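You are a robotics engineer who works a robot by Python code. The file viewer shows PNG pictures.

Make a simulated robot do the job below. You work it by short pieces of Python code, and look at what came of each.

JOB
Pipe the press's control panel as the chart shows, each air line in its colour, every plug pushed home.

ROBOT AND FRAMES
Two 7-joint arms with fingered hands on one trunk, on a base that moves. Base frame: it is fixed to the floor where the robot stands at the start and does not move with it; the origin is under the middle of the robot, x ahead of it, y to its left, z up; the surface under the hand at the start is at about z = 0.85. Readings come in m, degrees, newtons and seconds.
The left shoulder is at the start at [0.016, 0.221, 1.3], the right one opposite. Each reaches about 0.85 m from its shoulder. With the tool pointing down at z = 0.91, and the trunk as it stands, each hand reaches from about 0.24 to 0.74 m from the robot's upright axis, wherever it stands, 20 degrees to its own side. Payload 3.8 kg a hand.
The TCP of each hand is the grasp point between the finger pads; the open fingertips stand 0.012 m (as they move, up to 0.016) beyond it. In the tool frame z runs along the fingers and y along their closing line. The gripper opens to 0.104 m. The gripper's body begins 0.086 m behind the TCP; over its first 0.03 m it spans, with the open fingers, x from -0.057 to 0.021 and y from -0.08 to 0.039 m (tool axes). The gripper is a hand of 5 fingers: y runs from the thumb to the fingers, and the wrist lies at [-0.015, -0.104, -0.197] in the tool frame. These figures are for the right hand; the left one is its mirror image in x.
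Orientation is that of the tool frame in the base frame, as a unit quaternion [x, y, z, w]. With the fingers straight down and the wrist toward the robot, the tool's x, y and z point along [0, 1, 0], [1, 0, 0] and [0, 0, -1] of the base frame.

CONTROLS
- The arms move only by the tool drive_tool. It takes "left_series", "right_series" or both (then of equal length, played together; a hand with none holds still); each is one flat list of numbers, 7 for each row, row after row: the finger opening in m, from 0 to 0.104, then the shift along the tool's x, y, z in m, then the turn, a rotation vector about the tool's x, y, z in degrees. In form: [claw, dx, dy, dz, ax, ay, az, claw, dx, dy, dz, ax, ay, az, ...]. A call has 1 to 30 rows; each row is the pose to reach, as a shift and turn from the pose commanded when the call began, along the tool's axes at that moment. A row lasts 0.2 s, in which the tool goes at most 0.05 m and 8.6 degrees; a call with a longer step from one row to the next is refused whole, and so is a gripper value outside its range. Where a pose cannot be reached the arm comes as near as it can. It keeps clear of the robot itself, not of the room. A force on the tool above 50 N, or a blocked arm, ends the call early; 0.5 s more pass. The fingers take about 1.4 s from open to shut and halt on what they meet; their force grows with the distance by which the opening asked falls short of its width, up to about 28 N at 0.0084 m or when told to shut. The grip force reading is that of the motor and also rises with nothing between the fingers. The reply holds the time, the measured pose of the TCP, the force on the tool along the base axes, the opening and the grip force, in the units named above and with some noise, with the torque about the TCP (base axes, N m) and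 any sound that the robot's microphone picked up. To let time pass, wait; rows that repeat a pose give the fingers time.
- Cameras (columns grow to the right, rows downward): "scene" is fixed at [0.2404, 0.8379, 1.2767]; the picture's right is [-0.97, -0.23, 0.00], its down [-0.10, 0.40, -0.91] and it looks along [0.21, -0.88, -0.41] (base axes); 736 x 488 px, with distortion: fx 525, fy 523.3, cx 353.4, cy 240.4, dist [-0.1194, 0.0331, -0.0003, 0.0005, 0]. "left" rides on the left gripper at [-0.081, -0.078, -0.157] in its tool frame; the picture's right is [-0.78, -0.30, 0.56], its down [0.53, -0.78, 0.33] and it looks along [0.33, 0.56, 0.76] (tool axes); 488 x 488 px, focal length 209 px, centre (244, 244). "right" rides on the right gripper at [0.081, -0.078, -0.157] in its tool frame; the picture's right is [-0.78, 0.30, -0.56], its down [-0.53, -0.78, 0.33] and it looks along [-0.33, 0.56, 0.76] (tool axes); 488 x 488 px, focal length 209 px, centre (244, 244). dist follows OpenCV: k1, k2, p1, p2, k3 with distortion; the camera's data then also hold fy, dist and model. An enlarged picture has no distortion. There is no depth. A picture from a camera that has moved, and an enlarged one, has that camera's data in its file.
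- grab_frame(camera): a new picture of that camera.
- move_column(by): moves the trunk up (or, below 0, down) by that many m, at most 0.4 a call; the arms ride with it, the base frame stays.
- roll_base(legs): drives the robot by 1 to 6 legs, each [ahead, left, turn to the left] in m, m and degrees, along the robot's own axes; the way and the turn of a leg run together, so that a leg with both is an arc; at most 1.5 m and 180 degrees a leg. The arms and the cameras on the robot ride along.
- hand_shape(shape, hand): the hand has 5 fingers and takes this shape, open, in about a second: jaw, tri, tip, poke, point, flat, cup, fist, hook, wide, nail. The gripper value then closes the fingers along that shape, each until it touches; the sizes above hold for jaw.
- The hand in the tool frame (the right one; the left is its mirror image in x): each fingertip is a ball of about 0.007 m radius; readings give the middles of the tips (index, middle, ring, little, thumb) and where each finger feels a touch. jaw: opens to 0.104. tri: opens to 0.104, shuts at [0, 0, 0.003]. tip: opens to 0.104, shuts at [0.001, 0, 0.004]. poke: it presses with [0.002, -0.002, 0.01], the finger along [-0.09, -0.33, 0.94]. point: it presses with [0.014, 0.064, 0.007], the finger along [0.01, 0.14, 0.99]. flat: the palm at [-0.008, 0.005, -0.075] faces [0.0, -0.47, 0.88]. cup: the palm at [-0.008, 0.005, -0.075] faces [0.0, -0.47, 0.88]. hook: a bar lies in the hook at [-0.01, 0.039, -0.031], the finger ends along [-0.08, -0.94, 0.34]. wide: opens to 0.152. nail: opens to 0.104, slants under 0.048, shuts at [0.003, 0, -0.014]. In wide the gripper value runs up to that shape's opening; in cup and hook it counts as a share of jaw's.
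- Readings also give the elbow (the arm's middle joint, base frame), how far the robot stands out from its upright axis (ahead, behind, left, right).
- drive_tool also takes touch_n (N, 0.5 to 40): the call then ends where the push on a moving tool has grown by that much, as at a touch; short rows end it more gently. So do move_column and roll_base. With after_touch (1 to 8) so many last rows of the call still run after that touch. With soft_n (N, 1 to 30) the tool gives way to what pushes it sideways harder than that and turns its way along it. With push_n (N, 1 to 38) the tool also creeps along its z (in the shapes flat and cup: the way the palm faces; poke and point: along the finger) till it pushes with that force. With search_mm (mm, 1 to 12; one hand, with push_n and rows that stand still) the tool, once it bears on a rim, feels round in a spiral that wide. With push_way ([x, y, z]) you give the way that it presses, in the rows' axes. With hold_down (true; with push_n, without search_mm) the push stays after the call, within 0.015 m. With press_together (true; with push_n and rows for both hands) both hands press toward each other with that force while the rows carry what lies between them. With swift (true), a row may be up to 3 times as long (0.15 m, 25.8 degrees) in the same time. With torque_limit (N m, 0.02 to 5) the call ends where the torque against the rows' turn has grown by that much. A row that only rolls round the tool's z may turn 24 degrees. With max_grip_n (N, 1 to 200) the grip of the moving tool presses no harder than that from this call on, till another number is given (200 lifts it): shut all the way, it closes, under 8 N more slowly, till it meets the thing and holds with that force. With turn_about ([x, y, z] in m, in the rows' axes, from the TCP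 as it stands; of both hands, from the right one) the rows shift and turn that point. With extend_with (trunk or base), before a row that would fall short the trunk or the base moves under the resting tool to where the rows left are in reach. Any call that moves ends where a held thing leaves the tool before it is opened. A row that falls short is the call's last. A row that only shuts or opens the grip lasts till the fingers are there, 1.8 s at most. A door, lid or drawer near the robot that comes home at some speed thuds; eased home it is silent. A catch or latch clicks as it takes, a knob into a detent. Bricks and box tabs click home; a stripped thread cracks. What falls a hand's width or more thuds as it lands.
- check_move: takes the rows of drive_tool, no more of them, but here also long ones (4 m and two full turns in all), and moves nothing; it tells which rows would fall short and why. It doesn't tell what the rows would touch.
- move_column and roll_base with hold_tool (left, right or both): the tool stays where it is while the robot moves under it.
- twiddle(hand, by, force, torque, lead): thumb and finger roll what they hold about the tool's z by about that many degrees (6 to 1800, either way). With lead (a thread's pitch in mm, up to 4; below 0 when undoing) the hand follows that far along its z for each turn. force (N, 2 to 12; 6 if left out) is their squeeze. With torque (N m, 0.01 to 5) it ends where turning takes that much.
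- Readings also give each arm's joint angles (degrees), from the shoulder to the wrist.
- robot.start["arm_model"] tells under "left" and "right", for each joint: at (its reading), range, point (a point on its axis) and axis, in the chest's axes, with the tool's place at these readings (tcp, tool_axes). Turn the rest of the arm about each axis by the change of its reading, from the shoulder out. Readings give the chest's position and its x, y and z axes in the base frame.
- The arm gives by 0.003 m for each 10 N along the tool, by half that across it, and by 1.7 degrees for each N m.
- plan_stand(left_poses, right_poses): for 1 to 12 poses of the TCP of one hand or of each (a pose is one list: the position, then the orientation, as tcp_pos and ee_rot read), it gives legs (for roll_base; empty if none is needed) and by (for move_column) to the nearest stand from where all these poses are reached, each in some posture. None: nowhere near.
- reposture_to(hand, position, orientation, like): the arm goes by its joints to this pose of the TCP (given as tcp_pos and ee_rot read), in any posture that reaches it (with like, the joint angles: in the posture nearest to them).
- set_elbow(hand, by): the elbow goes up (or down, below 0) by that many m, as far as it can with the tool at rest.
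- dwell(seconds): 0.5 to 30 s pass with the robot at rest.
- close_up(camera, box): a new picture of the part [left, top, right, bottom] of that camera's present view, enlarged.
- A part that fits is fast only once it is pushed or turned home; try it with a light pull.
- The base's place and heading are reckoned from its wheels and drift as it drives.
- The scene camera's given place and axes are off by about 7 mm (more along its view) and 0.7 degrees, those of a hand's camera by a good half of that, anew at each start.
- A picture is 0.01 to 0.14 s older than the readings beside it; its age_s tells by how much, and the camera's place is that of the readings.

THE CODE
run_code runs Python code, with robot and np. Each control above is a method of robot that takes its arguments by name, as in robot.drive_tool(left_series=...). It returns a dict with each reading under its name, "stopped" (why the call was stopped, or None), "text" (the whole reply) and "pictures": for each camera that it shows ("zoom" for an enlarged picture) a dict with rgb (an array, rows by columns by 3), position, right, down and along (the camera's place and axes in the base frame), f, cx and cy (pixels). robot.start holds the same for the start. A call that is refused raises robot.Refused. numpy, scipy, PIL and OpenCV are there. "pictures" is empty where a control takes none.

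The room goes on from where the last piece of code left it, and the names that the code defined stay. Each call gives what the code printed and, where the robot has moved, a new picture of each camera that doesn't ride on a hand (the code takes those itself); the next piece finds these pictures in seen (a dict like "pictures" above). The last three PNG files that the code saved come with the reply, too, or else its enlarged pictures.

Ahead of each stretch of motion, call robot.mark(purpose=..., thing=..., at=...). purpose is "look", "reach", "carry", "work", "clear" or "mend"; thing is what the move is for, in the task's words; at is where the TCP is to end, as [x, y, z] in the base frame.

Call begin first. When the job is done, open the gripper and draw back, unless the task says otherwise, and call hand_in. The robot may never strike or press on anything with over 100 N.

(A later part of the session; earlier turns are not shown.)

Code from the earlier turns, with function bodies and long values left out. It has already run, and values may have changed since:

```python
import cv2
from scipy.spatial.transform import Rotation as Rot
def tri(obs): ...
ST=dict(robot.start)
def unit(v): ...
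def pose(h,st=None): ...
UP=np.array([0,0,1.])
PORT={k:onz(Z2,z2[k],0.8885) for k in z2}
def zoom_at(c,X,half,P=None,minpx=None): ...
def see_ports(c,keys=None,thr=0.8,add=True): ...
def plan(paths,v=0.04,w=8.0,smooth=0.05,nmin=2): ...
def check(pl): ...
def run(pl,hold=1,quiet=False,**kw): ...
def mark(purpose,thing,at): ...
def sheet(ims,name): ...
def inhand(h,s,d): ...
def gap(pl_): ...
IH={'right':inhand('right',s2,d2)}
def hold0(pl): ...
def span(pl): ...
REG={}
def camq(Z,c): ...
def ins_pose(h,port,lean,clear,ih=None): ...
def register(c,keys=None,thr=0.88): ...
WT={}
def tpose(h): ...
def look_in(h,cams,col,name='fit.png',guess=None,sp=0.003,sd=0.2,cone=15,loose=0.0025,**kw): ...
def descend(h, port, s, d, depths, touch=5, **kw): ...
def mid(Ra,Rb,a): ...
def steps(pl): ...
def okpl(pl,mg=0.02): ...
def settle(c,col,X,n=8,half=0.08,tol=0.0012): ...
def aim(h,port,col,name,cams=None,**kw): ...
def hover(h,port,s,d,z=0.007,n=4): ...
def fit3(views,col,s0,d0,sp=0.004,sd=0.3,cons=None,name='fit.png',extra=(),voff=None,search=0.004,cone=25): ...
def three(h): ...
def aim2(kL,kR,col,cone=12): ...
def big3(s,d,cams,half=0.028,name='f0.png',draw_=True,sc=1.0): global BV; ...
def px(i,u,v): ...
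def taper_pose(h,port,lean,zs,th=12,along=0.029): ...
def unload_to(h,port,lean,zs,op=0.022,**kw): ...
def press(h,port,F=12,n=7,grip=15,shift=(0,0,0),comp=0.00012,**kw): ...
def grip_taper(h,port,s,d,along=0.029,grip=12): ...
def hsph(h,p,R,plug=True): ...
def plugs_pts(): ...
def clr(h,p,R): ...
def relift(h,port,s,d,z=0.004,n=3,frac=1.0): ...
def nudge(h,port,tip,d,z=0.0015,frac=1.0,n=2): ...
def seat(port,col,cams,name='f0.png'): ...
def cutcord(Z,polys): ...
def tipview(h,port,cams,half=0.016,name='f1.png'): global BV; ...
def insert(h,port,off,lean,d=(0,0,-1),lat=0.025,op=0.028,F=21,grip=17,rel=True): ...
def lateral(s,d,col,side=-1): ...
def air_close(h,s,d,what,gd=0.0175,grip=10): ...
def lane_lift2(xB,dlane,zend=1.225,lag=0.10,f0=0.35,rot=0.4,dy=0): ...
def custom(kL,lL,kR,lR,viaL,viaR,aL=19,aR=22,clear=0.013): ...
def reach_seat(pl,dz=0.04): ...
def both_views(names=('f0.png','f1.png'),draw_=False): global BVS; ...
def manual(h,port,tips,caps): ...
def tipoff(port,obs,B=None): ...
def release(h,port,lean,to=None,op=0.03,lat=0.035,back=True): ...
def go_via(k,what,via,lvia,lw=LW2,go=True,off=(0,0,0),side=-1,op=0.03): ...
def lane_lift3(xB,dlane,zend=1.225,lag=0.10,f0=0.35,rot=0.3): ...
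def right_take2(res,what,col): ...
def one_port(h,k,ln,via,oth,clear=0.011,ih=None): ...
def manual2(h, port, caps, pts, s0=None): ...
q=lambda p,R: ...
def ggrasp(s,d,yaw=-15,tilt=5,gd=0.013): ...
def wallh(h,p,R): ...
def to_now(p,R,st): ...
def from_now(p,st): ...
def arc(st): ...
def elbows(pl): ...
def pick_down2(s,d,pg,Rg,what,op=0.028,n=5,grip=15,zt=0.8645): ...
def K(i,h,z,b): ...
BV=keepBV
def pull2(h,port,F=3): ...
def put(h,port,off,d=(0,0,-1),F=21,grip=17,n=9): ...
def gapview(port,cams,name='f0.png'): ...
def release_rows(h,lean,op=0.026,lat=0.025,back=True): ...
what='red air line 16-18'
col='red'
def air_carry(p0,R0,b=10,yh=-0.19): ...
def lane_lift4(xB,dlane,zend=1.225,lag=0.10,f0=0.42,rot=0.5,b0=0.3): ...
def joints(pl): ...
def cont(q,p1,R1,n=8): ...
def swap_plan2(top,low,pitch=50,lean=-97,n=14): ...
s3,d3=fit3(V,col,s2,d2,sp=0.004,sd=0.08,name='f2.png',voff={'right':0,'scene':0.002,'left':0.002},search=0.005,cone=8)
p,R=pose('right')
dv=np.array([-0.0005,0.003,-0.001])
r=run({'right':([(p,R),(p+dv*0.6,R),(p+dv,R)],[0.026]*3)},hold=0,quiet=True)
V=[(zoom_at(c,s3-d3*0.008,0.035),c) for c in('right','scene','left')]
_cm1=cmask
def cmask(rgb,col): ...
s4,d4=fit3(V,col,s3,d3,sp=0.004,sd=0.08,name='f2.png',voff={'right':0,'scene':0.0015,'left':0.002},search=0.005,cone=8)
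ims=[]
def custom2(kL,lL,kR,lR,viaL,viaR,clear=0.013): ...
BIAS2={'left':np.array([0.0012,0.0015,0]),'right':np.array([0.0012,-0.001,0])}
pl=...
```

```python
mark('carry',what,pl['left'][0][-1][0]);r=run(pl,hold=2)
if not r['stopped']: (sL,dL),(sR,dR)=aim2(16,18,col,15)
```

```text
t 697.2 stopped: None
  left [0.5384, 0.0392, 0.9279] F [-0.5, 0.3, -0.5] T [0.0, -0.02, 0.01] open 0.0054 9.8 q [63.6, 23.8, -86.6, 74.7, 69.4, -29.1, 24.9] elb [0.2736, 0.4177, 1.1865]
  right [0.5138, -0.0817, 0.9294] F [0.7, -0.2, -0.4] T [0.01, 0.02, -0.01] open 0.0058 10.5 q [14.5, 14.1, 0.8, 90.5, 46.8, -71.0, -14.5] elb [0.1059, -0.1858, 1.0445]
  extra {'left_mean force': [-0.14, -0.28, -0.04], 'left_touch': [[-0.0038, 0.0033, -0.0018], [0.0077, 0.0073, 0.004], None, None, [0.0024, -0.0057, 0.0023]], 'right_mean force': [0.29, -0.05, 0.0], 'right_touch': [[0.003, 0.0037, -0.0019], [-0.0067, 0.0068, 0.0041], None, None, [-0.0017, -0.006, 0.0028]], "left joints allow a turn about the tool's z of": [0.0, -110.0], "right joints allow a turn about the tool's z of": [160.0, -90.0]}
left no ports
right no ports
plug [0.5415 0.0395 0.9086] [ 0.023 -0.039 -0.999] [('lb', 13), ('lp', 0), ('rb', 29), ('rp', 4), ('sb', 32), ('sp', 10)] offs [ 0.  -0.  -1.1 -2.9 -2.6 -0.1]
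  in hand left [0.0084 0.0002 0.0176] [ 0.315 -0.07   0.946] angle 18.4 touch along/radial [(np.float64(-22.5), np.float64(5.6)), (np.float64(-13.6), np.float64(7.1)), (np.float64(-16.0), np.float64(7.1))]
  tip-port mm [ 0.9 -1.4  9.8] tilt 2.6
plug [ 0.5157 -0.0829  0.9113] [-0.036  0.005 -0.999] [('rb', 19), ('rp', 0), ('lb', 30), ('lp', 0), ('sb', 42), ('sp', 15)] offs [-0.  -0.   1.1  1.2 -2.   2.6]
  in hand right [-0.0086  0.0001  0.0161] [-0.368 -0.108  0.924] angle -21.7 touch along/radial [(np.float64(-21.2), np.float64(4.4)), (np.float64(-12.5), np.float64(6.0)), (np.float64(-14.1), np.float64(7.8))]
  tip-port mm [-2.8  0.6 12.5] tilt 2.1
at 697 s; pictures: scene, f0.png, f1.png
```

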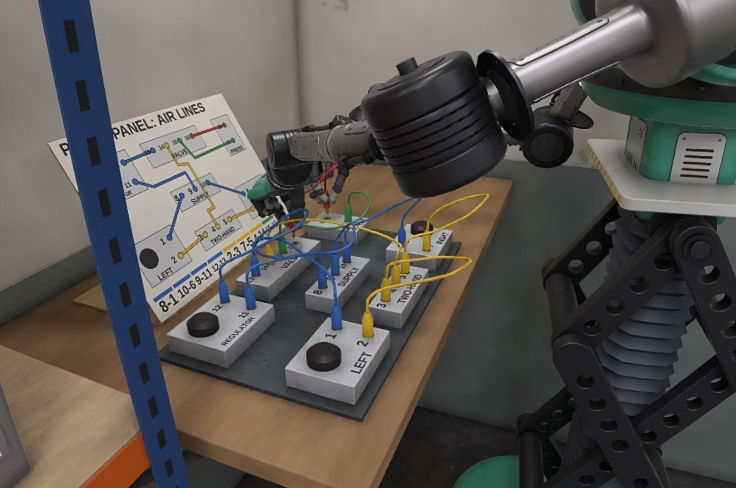

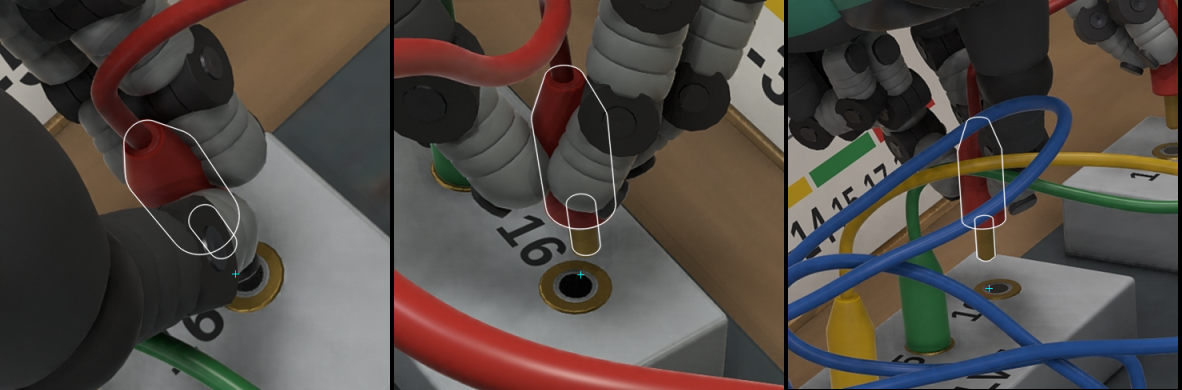

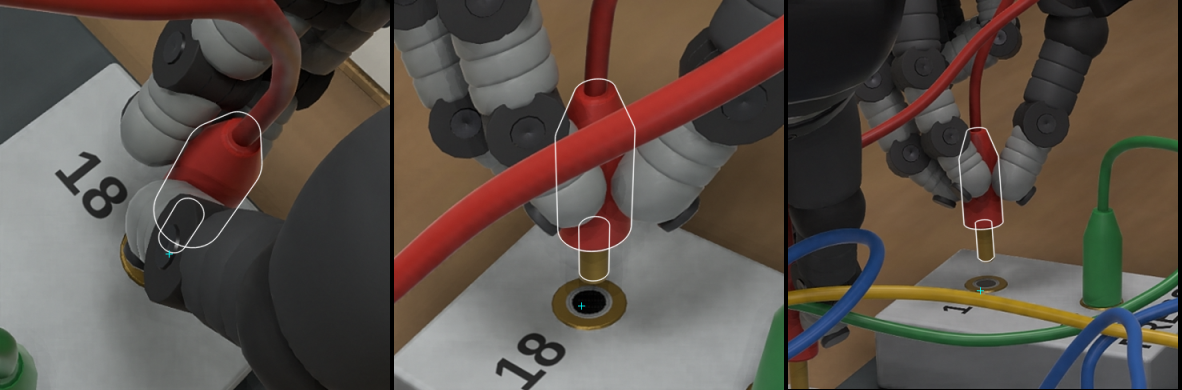

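```python
print(see_ports('right',[16],thr=0.5,add=False),see_ports('left',[18],thr=0.5,add=False))
tipview('left',16,['right','scene'],half=0.02,name='f0.png');B16=list(BV)
tipview('right',18,['left','scene'],half=0.02,name='f1.png');B18=list(BV)
```

```text
{16: (0.86, [-1.0, 2.2])} {18: (0.86, [-2.8, -0.4])}
right hole px 245 266 px/mm 11.4 elev 51
scene hole px 737 264 px/mm 7.9 elev 25
left hole px 243 266 px/mm 11.1 elev 50
scene hole px 737 263 px/mm 7.1 elev 22
at 697 s; pictures: f0.png, f1.png
```

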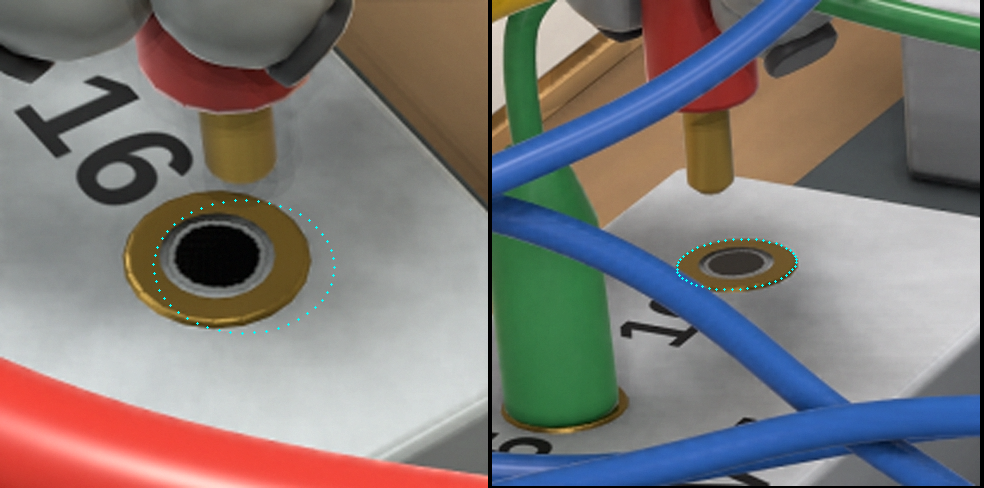

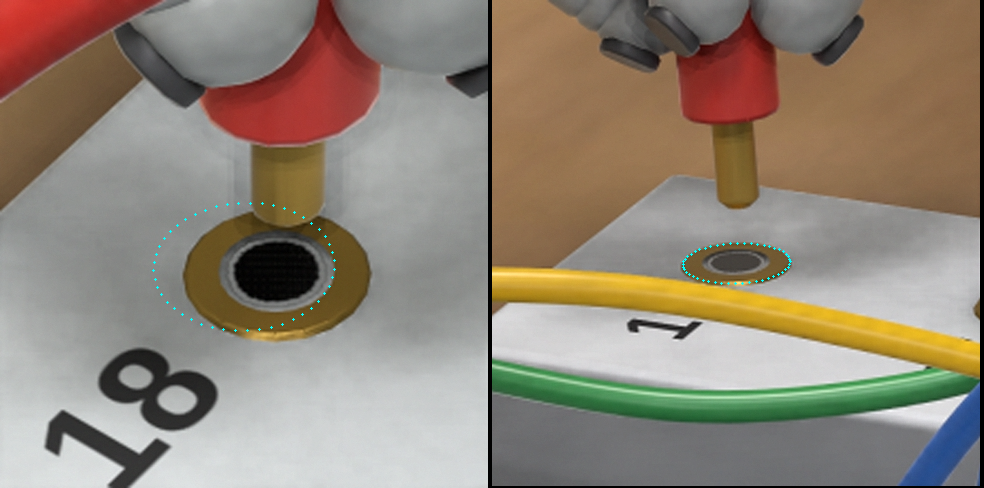

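```python
o16=tipoff(16,[(0,(241,163),(217,256)),(1,(710,187),(737,263))],B16)
o18=tipoff(18,[(0,(288,204),(277,272)),(1,(738,202),(736,262))],B18)
register('left',[18],thr=0.8);register('right',[16],thr=0.8)
sL,dL=aim('left',16,col,'f0.png',cone=8);sR,dR=aim('right',18,col,'f1.png',cone=8)
```

```text
port 16 tip mm [ 3.  -0.2 10.2] err [0.05 0.05]
port 18 tip mm [-0.5 -0.4  9. ] err [0.01 0.01]
left ports [18] max err mm 0.01 tcp true-read mm [2.4 0.8 0.5]
right ports [16] max err mm 0.01 tcp true-read mm [ 1.1 -1.8 -0.3]
plug [0.544  0.0405 0.909 ] [ 0.028 -0.031 -0.999] [('lb', 12), ('lp', 0), ('rb', 29), ('rp', 4), ('sb', 31), ('sp', 10)] offs [ 0.  -0.  -0.  -0.2  0.   0.1]
  in hand left [0.0086 0.0002 0.0177] [ 0.324 -0.071  0.943] angle 18.9 touch along/radial [(np.float64(-22.6), np.float64(5.7)), (np.float64(-13.7), np.float64(7.1)), (np.float64(-16.1), np.float64(7.1))]
  tip-port mm [ 3.5 -0.3 10.2] tilt 2.4
plug [ 0.5179 -0.084   0.9081] [-0.051  0.035 -0.998] [('rb', 25), ('lb', 30), ('lp', 0), ('sb', 42), ('sp', 17)] offs [ 0.  -0.  -0.1 -0.  -0.2  0.1]
  in hand right [-0.0094  0.001   0.019 ] [-0.335 -0.113  0.935] angle -19.7 touch along/radial [(np.float64(-24.0), np.float64(4.6)), (np.float64(-15.5), np.float64(4.8)), (np.float64(-16.9), np.float64(9.2))]
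  tip-port mm [-0.8 -0.1  9.3] tilt 3.5
at 697 s; pictures: f0.png, f1.png
```

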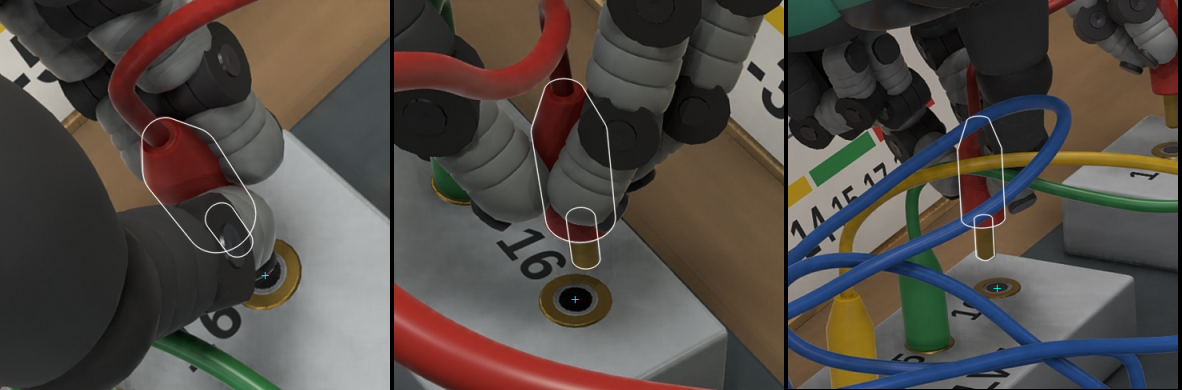

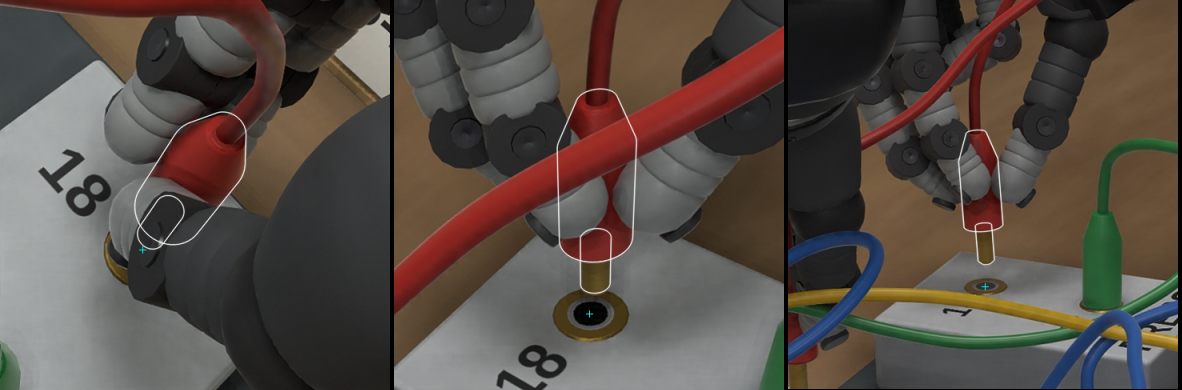

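```python
pl={'left':hover('left',16,sL,dL,z=0.003,n=3),'right':hover('right',18,sR,dR,z=0.003,n=3)}
if check(pl):
    mark('carry',what,pl['left'][0][-1][0]);r=run(pl,hold=1,quiet=True);print(r['stopped'],r['left_force'],r['right_force'])
    tipview('left',16,['right','scene'],half=0.016,name='f0.png');B16=list(BV)
    tipview('right',18,['left','scene'],half=0.016,name='f1.png');B18=list(BV)
```

```text
3 rows: every row is in reach
None [0.3, -0.6, 0.0] [-0.1, 0.5, 0.6]
right hole px 243 270 px/mm 13.2 elev 49
scene hole px 736 265 px/mm 7.9 elev 25
left hole px 243 270 px/mm 13.6 elev 50
scene hole px 736 263 px/mm 7.1 elev 22
at 698 s; pictures: scene, f0.png, f1.png
```

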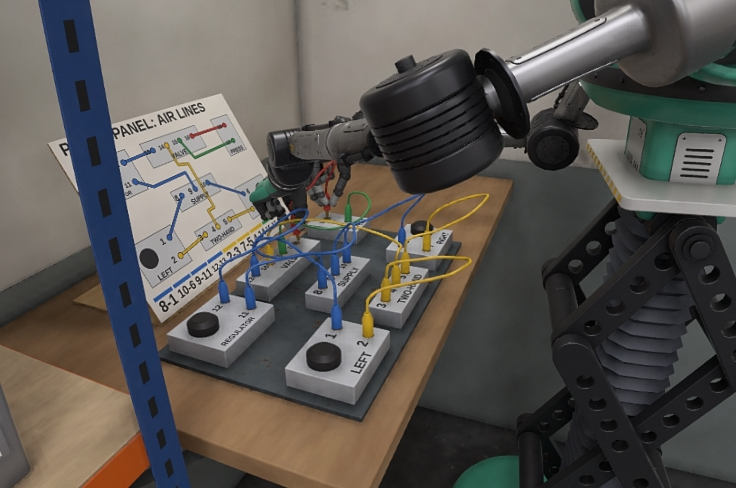

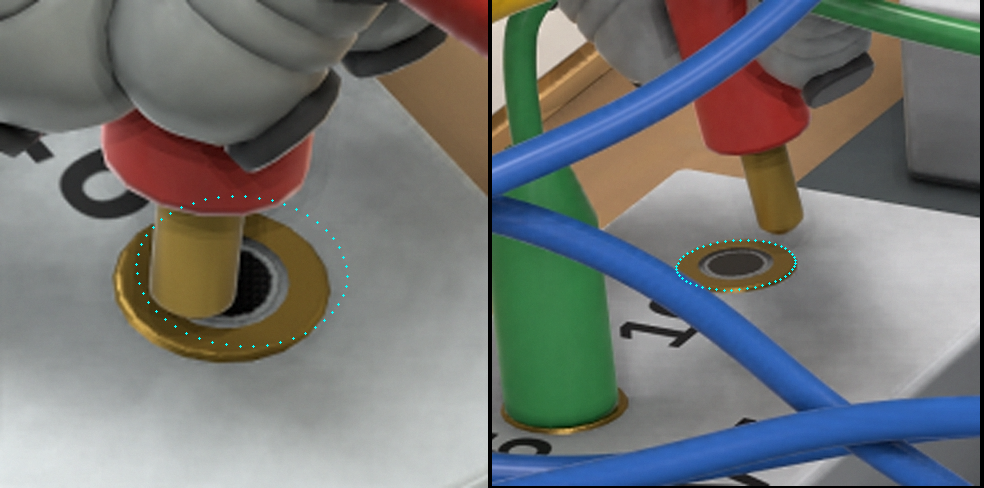

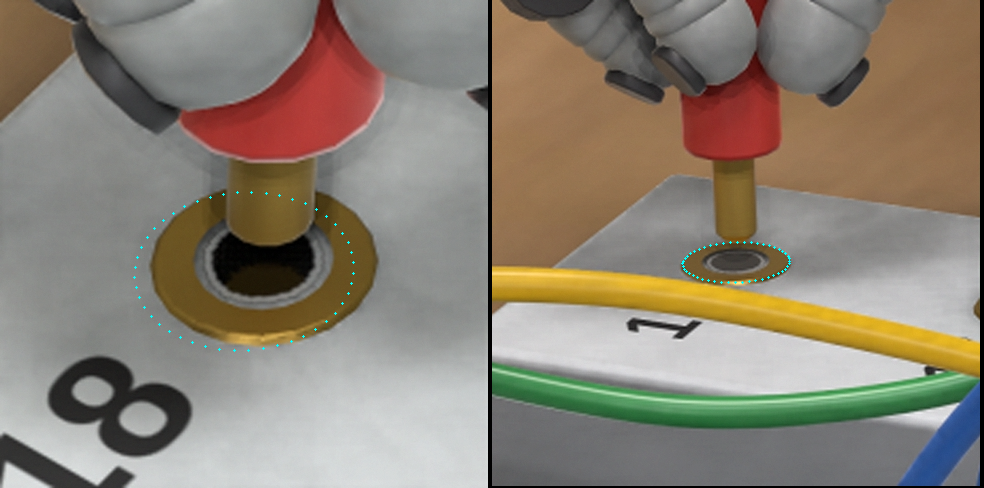

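```python
print(ST.get('left_touch'),ST['left_opening'],ST['left_fingertips'],ST['left_joint angles'])
pc,Rc=pl['left'][0][-1];p,R=pose('left');print(((p-pc)*1e3).round(1),np.degrees(Rot.from_matrix(R@Rc.T).as_rotvec()).round(1))
o16=tipoff(16,[(0,(194,290),(222,283)),(1,(779,226),(736,264))],B16)
o18=tipoff(18,[(0,(270,217),(264,263)),(1,(736,234),(736,262))],B18)
big3(PORT[16]+[0,0,0.018],np.array([0,0,-1.]),['left','right','scene'],draw_=False,name='f0.png')
```

```text
[[-0.0057, 0.0031, -0.0017], [0.0074, 0.0072, 0.0034], None, None, [0.001, -0.0048, 0.0019]] 0.0059 [[-0.0082, 0.001, 0.0017], [0.0093, 0.0114, 0.0051], [0.0247, -0.004, -0.0656], [0.0368, -0.0066, -0.0711], [-0.001, -0.0084, 0.0023]] [64.0, 22.7, -87.1, 73.7, 70.1, -31.4, 24.5]
[-2.1  2.2  1.4] [ 0.1 -0.  -0.4]
port 16 tip mm [-5.1 -2.3  4.8] err [0.18 0.18]
port 18 tip mm [ 0.2 -1.2  3.8] err [0.03 0.03]
at 698 s; pictures: f0.png
```

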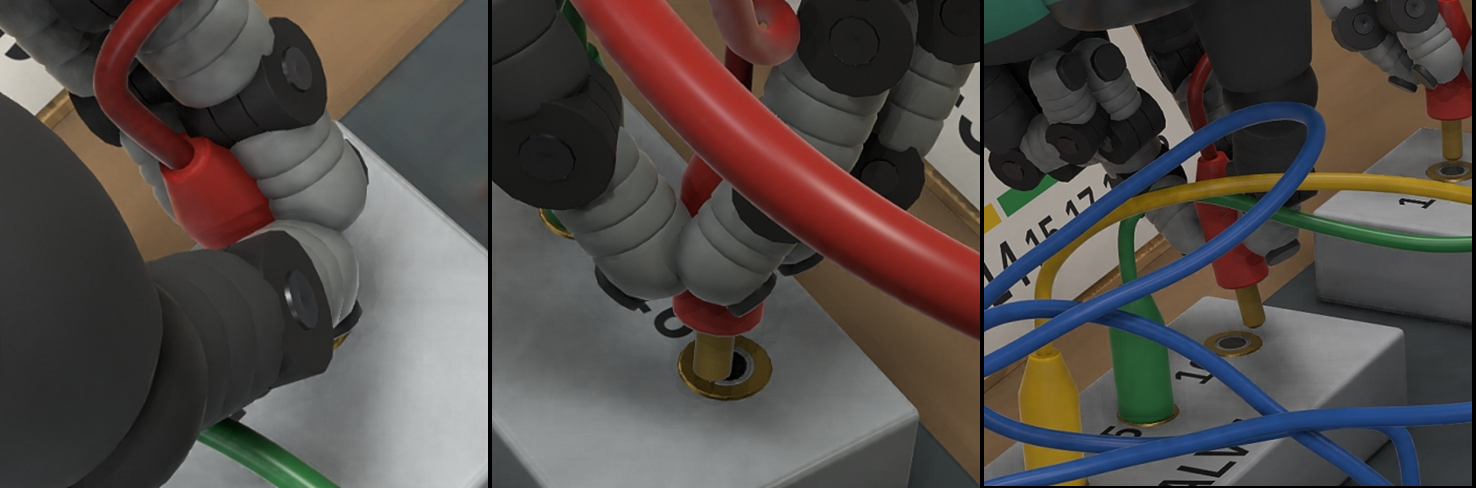

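```python
register('left',[18],thr=0.6);register('right',[16],thr=0.4)
BV=[(camq(Q,c) if 0 else Q,c0) for (Q,c0),c in zip(BV,('left','right','scene'))]
cap,e=tri([px(0,177,158),px(2,1211,156)]);print(cap,e)
tip=PORT[16]+o16*1e-3;print(np.linalg.norm(tip-cap),unit(tip-cap))
sh,e=tri([px(1,718,306),px(2,1243,279)]);print(sh,e,unit(tip-sh))
p,R=tpose('left');dd=unit(tip-cap);ss=tip-dd*0.014
sL,dL=look_in('left',['left','right','scene'],col,guess=(R.T@(ss-p),R.T@dd),cone=6,sp=0.0015,sd=0.06,search=0.002,name='f1.png')
print((sL+dL*0.014-PORT[16])*1e3)
```

```text
left ports [18] max err mm 0.01 tcp true-read mm [ 0.9  0.9 -0.2]
right ports [16] max err mm 0.01 tcp true-read mm [ 1.4 -0.3  0.7]
[0.5433 0.04   0.9362] [0.00012232815396572537, 0.00012232815396570975]
0.047231648652934145 [-0.1575 -0.0403 -0.9867]
[0.5369 0.0395 0.9026] [0.0004787485952025614, 0.00047874859520222115] [-0.076  -0.1093 -0.9911]
plug [0.5373 0.039  0.9031] [-0.159 -0.034 -0.987] [('lb', 11), ('rb', 26), ('rp', 6), ('sb', 41), ('sp', 8)] offs [ 0.  -0.   0.1 -0.1 -0.3  0.1]
  in hand left [0.0055 0.0023 0.0182] [ 0.204 -0.181  0.962] angle 12.0 touch along/radial [(np.float64(-21.5), np.float64(7.6)), (np.float64(-14.7), np.float64(5.4)), (np.float64(-15.3), np.float64(10.1))]
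[-5.8413 -1.8612  4.4842]
at 698 s; pictures: f1.png
```

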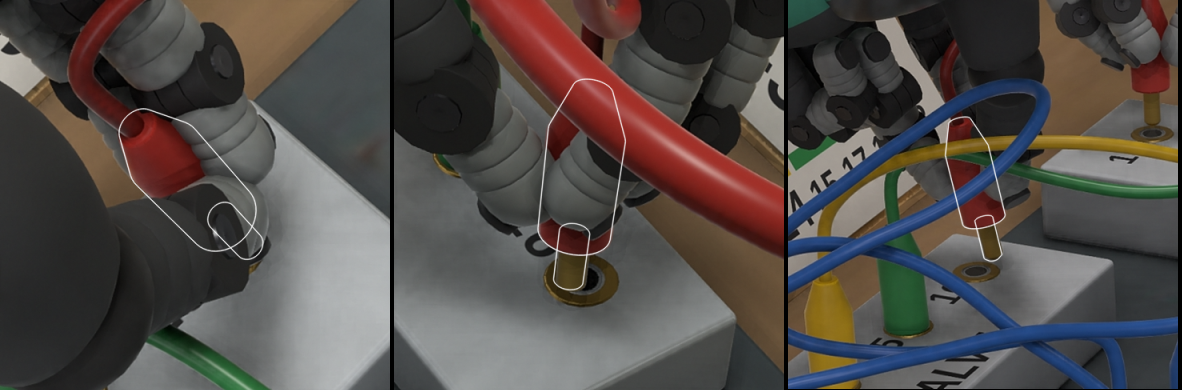

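```python
tip=PORT[16]+np.array([-5.4,-2.0,4.6])*1e-3
ps,os_=nudge('left',16,tip,dL,z=0.002,frac=0.85,n=3);pl={'left':(ps,os_)}
print(clr('left',*ps[-1]),clr('left',ps[-1][0]-UP*0.016,ps[-1][1]),gap(pl),steps(pl))
if reach_seat(pl,0.02):
    mark('carry',what,ps[-1][0]);r=run(pl,hold=1,quiet=True);print(r['stopped'],r['left_force'],r.get('left_touch'),r['left_fingertips'])
    tipview('left',16,['right','scene'],half=0.016,name='f0.png');B16=list(BV)
```

```text
(-0.002, 16, [0.517, 0.066, 0.933], 'plugs 0.027') (-0.009, 17, [0.511, 0.065, 0.932], 'plugs 0.020') (0.092, 0, 7, 7) {'left': (np.float64(0.002), np.float64(4.4))}
3 rows: every row is in reach
None [-0.4, 1.0, 0.0] [[-0.0051, 0.0032, -0.0019], [0.0075, 0.0079, 0.0043], None, None, [0.0011, -0.0041, 0.0027]] [[-0.0082, 0.001, 0.0017], [0.0093, 0.0114, 0.0051], [0.0247, -0.004, -0.0656], [0.0368, -0.0066, -0.0711], [-0.001, -0.0084, 0.0023]]
right hole px 244 270 px/mm 13.2 elev 49
scene hole px 736 265 px/mm 7.9 elev 25
at 699 s; pictures: scene, f0.png
```

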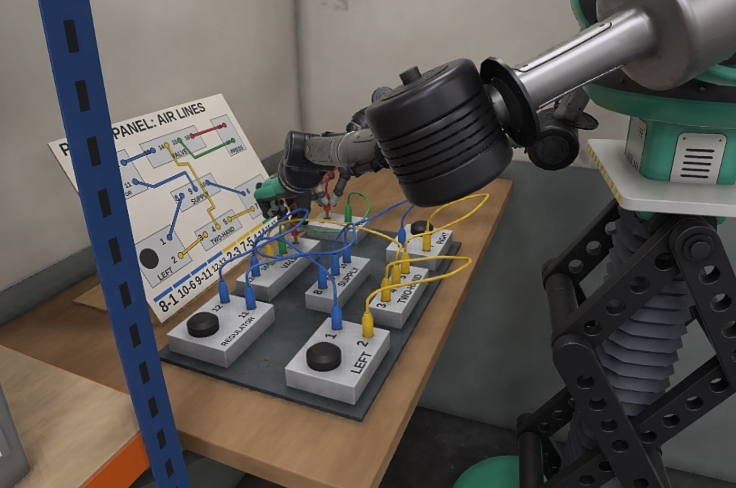

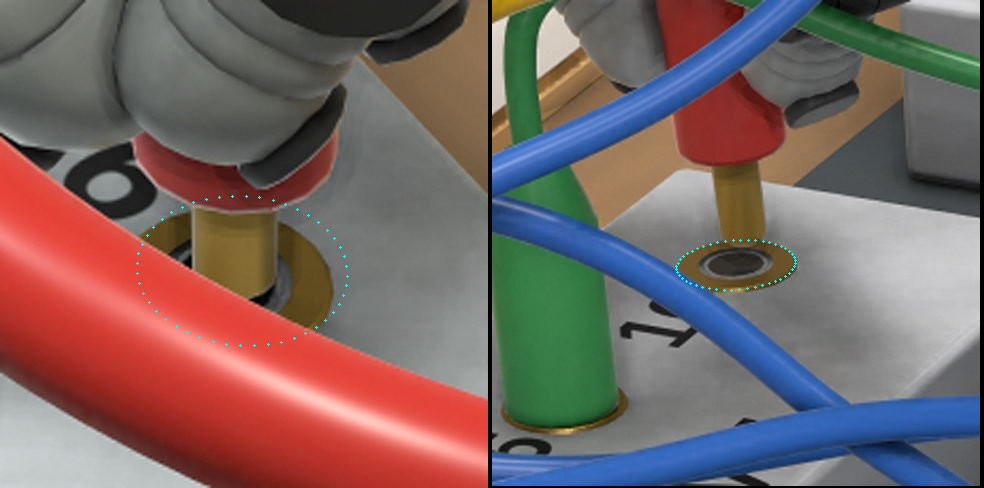

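```python
o=tipoff(16,[(0,(235,271),(225,283)),(1,(743,239),(736,264))],B16)
d=unit([-0.02,0,-1]);tip=PORT[16]+o*1e-3;z=o[2]*1e-3
zs=[max(0.0006,z*0.7),max(0.0002,z*0.3),-0.0012,-0.003,-0.005,-0.007,-0.009,-0.0105]
r=descend('left',16,tip-d*0.014,d,zs,touch=4.5,quiet=True);print(r['stopped'],r['left_force'],r.get('left_touch'),r['left_opening'])
gapview(16,['right','scene','left'])
```

```text
port 16 tip mm [-0.5 -1.5  2.9] err [0.1 0.1]
   above seat mm 8.6
stopped in row 8 (left hand): the force on the tool changed by as much as was asked; the commanded pose now lies on the row's line, as far along as the tool got [0.4, 0.0, -0.3] [[-0.0045, 0.0027, -0.0019], [0.0072, 0.0096, 0.004], None, None, [0.0012, -0.0026, 0.0022]] 0.0064
at 701 s; pictures: scene, f0.png
```

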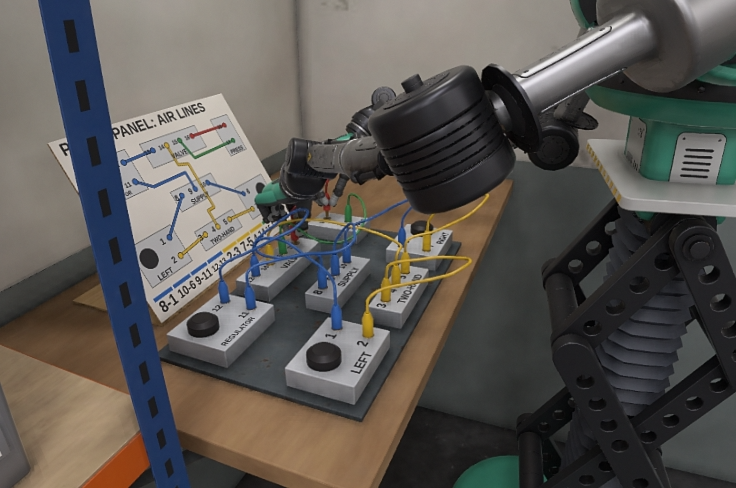

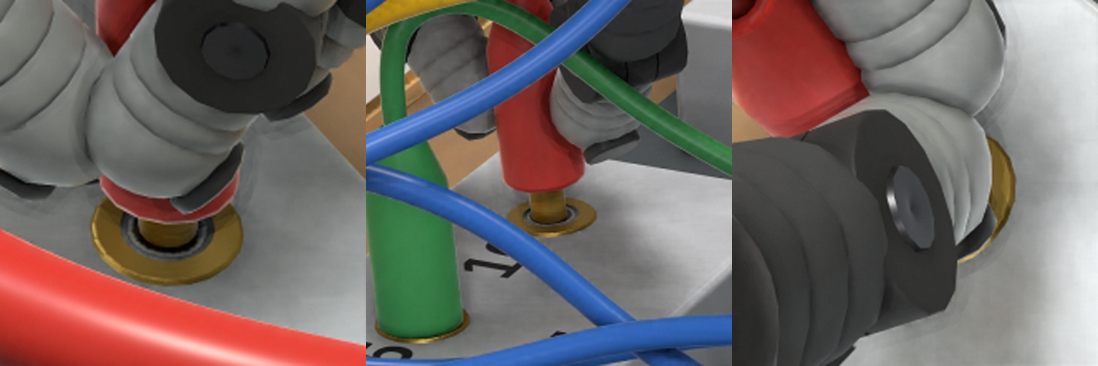

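```python
r=press('left',16,F=7,n=4,grip=10,quiet=True,comp=0.0);print(r['left_force'],r.get('heard'),r.get('left_touch'))
gapview(16,['right','scene','left'],name='f0.png')
for ln in (45,50,56,62):
    pt,Rt,_=taper_pose('left',16,ln,PORT[16][2]+0.004,th=14,along=0.0275);print(ln,clr('left',pt,Rt),np.degrees(Rot.from_matrix(pose('left')[1].T@Rt).magnitude()).round(1),check({'left':([(pt,Rt),(pt-UP*0.012,Rt)],[0.02]*2)}))
```

```text
above seat mm 5.2
[-0.2, 1.2, 5.5] None [[-0.0048, 0.0031, -0.0017], [0.0067, 0.009, 0.0041], None, None, [0.0, -0.0037, 0.0017]]
2 rows: every row is in reach
45 (0.001, 16, [0.522, 0.068, 0.935], 'plugs 0.022') 14.5 True
2 rows: every row is in reach
50 (0.001, 16, [0.522, 0.068, 0.935], 'plugs 0.023') 11.6 True
2 rows: every row is in reach
56 (0.002, 16, [0.522, 0.068, 0.935], 'plugs 0.026') 10.5 True
2 rows: every row is in reach
62 (0.003, 16, [0.517, 0.066, 0.933], 'plugs 0.026') 12.6 True
at 702 s; pictures: scene, f0.png
```

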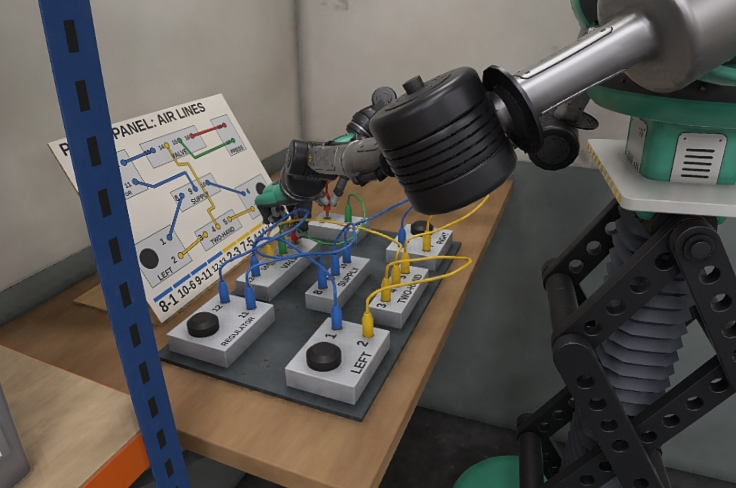

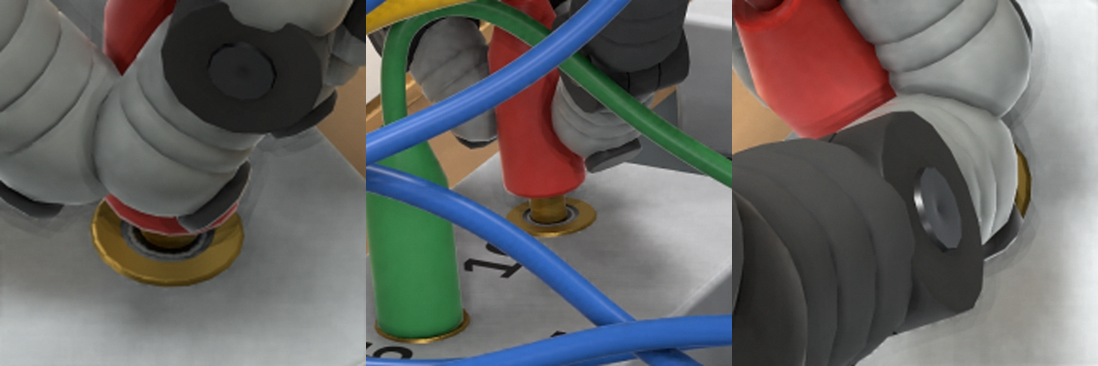

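```python
r=unload_to('left',16,54,PORT[16][2]+0.0062,th=14,op=0.022,along=0.0275)
register('left',[18],thr=0.6)
V=[(zoom_at(c,PORT[16]+[0,0,0.018],0.03),c) for c in ('left','right','scene')]
s,d=fit3(V,col,PORT[16]+[0,0,0.006],[0,0,-1.],sp=0.002,sd=0.08,search=0.003,cone=10,name='f1.png',voff={'left':0,'right':0.0015,'scene':0.0004},cons=lambda s,d:(s-d*(s[2]-PORT[16][2])/d[2]-PORT[16])[:2]/0.0005)
```

```text
(0.09, 0, 7, 7)
t 704.4 stopped: None
  left [0.5399, 0.0414, 0.9182] F [-0.5, 0.3, 0.2] T [0.05, 0.0, -0.01] open 0.0247 0.1 q [66.1, 19.2, -88.2, 69.8, 69.9, -36.7, 22.9] elb [0.2844, 0.3916, 1.1917]
  right [0.5142, -0.0794, 0.9243] F [0.2, -0.3, -0.3] T [0.0, 0.0, 0.0] open 0.0053 9.5 q [12.5, 14.0, 0.4, 92.3, 45.4, -68.1, -16.0] elb [0.0989, -0.1845, 1.0433]
  extra {'right_touch': [[0.0032, 0.003, -0.0014], [-0.0059, 0.0073, 0.0036], None, None, [-0.0027, -0.0059, 0.0028]], "left joints allow a turn about the tool's z of": [50.0, -100.0], "right joints allow a turn about the tool's z of": [170.0, -90.0]}
left ports [18] max err mm 0.01 tcp true-read mm [1.9 0.3 0.5]
plug [0.5411 0.0407 0.8907] [ 0.017 -0.021 -1.   ] [('lb', 28), ('rb', 59), ('rp', 3), ('sb', 44), ('sp', 4)] offs [-0.  -0.  -2.   0.7  0.1  0. ]
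at 704 s; pictures: scene, f1.png
```

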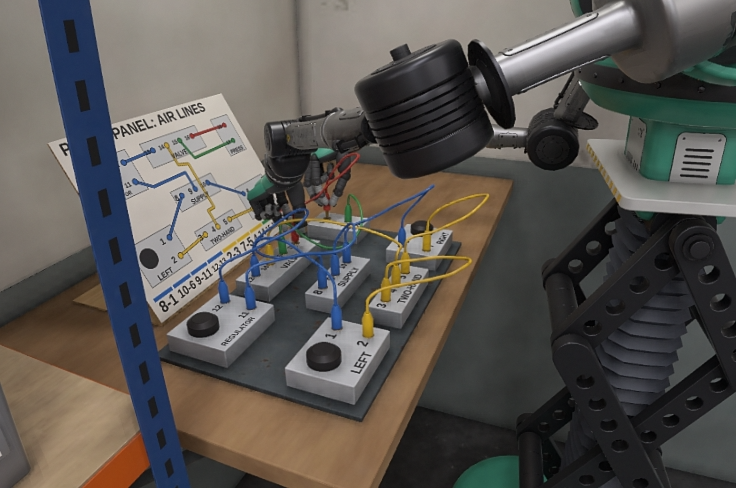

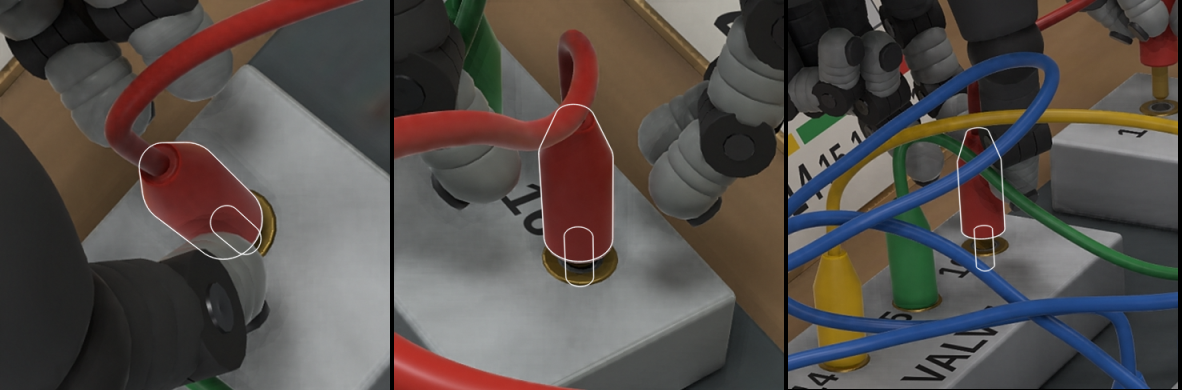

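```python
r=grip_taper('left',16,s,d,along=0.027,grip=11)
if three('left'):
    r=press('left',16,F=22,n=9,grip=18,comp=0.0001);print(r.get('heard'))
gapview(16,['right','scene','left'])
```

```text
shift mm [-1.1  0.4 -1.1]
t 706.3 stopped: None
  left [0.5383, 0.0429, 0.9183] F [0.5, 0.8, 0.1] T [0.01, -0.03, 0.0] open 0.0074 10.8 q [66.1, 19.5, -88.3, 70.2, 69.5, -36.6, 23.2] elb [0.2828, 0.3941, 1.1933]
  right [0.5143, -0.0793, 0.9242] F [-0.8, -0.5, 0.2] T [0.01, 0.01, 0.02] open 0.006 11.1 q [12.5, 14.0, 0.4, 92.3, 45.4, -68.1, -16.0] elb [0.0989, -0.1845, 1.0433]
  extra {'left_mean force': [0.02, 0.04, 0.29], 'left_touch': [[-0.0047, 0.0067, 0.0023], [0.0048, 0.0074, 0.008], None, None, [0.0003, -0.006, 0.0031]], 'right_mean force': [0.04, 0.09, -0.26], 'right_touch': [[0.0047, 0.0022, -0.0014], [-0.0073, 0.007, 0.0049], None, None, [-0.0003, -0.0058, 0.0033]], "left joints allow a turn about the tool's z of": [50.0, -100.0], "right joints allow a turn about the tool's z of": [170.0, -90.0]}
t 708.2 stopped: None
  left [0.5402, 0.0434, 0.909] F [-0.7, 2.6, 21.1] T [0.01, -0.11, -0.01] open 0.0067 17.7 q [64.8, 18.8, -88.2, 68.6, 68.7, -35.0, 22.5] elb [0.2783, 0.391, 1.1888]
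  right [0.5103, -0.0808, 0.9251] F [0.8, -0.5, -0.4] T [0.0, 0.01, -0.03] open 0.0061 11.4 q [12.5, 14.0, 0.4, 92.3, 45.4, -68.1, -16.0] elb [0.0989, -0.1845, 1.0433]
  extra {'left_touch': [[-0.0074, 0.0052, 0.0018], [0.0044, 0.0075, 0.0091], None, None, [-0.0012, -0.0052, 0.0022]], 'right_touch': [[0.004, 0.0017, -0.0014], [-0.0068, 0.0078, 0.0031], None, None, [-0.002, -0.0066, 0.0031]], "left joints allow a turn about the tool's z of": [0.0, -100.0], 'heard': 'snap'}
   above seat mm -3.4
snap
at 708 s; pictures: scene, f0.png
```

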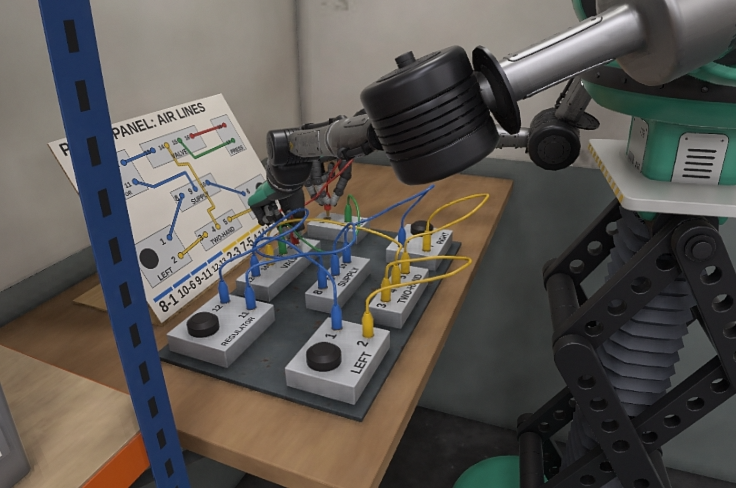

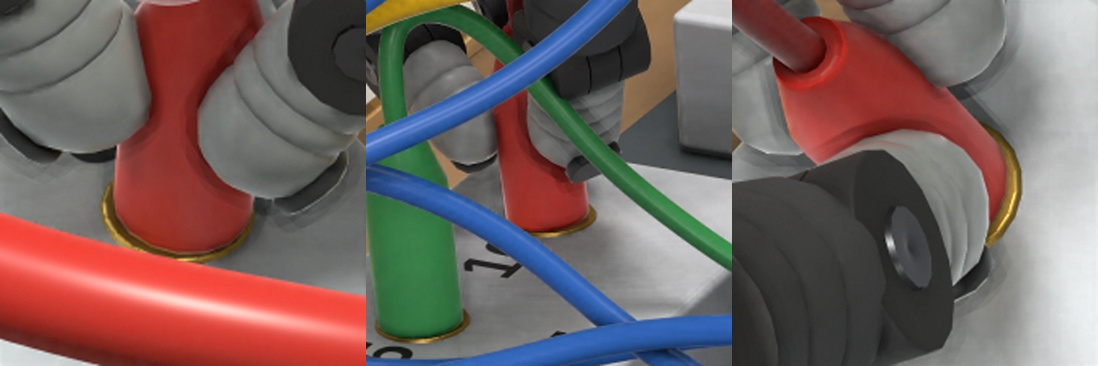

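```python
r=pull2('left',16,F=3)
gapview(16,['right','scene','left'])
```

```text
eased: F [-0.1, -0.1, 9.3] rose mm 0.5
pull: F [-0.8, -2.7, -5.7] [0.43, -1.6, -0.73] rose mm 2.1 stopped None None
at 710 s; pictures: scene, f0.png
```

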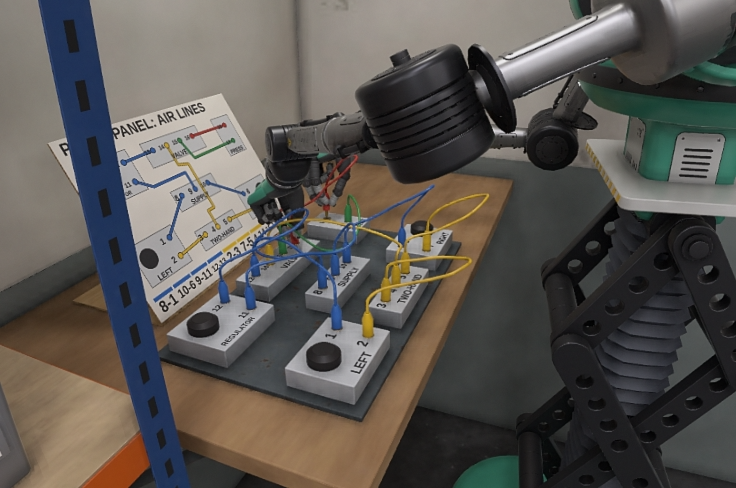

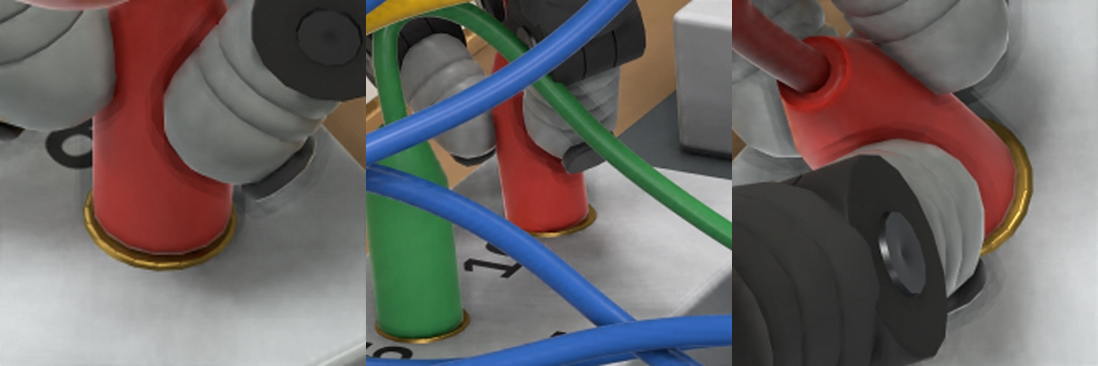

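```python
def release_rows(h,lean,op=0.026,lat=0.025,back=True):
    p,R=pose(h);l=np.array([np.cos(np.radians(lean)),np.sin(np.radians(lean)),0]);f=ST[h+'_force'][2]*0.0006
    p=p+[0,0,f];pre=[(p-UP*0.004,R),(p-UP*0.007,R),(p-UP*0.0075,R)] if back else []
    ps=pre+[(p-UP*0.001*back,R)]*2+[(p+l*a*lat/0.035+UP*b,R) for a,b in[(0.002,0.002),(0.012,0.009),(0.025,0.021),(0.033,0.034),(0.035,0.042)]]
    return ps,[0.0]*len(pre)+[op]*7
rr=release_rows('left',54,op=0.024,lat=0.018)
mark('clear','plug in port 16',rr[0][-1][0]);r=run({'left':rr},hold=0,quiet=True);print(r['stopped'],r['left_tcp_pos'],r['left_force'],r.get('right_touch'))
gapview(16,['right','scene','left'],name='f0.png')
tipview('right',18,['left','scene'],half=0.016,name='f1.png');B18=list(BV)
register('left',[18],thr=0.6);sR,dR=aim('right',18,col,'f2.png',cone=10)
```

```text
None [0.5488, 0.0598, 0.9551] [0.0, 0.4, 0.0] [[0.0036, 0.0013, -0.0011], [-0.0072, 0.0061, 0.0043], None, None, [-0.0008, -0.0058, 0.0032]]
left hole px 242 266 px/mm 12.9 elev 55
scene hole px 736 263 px/mm 7.1 elev 22
left ports [18] max err mm 0.01 tcp true-read mm [ 1.7  1.4 -0.2]
plug [ 0.5162 -0.0842  0.9027] [-0.014  0.017 -1.   ] [('rb', 15), ('rp', 0), ('lb', 25), ('lp', 4), ('sb', 43), ('sp', 6)] offs [ 0.   0.  -1.7 -0.7 -1.7 -0.3]
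  in hand right [-0.0114 -0.002   0.0192] [-0.32  -0.117  0.94 ] angle -18.8 touch along/radial [(np.float64(-24.3), np.float64(7.7)), (np.float64(-16.3), np.float64(6.2)), (np.float64(-18.0), np.float64(7.7))]
  tip-port mm [-1.9 -0.5  3.9] tilt 1.3
at 713 s; pictures: scene, f0.png, f1.png, f2.png
```

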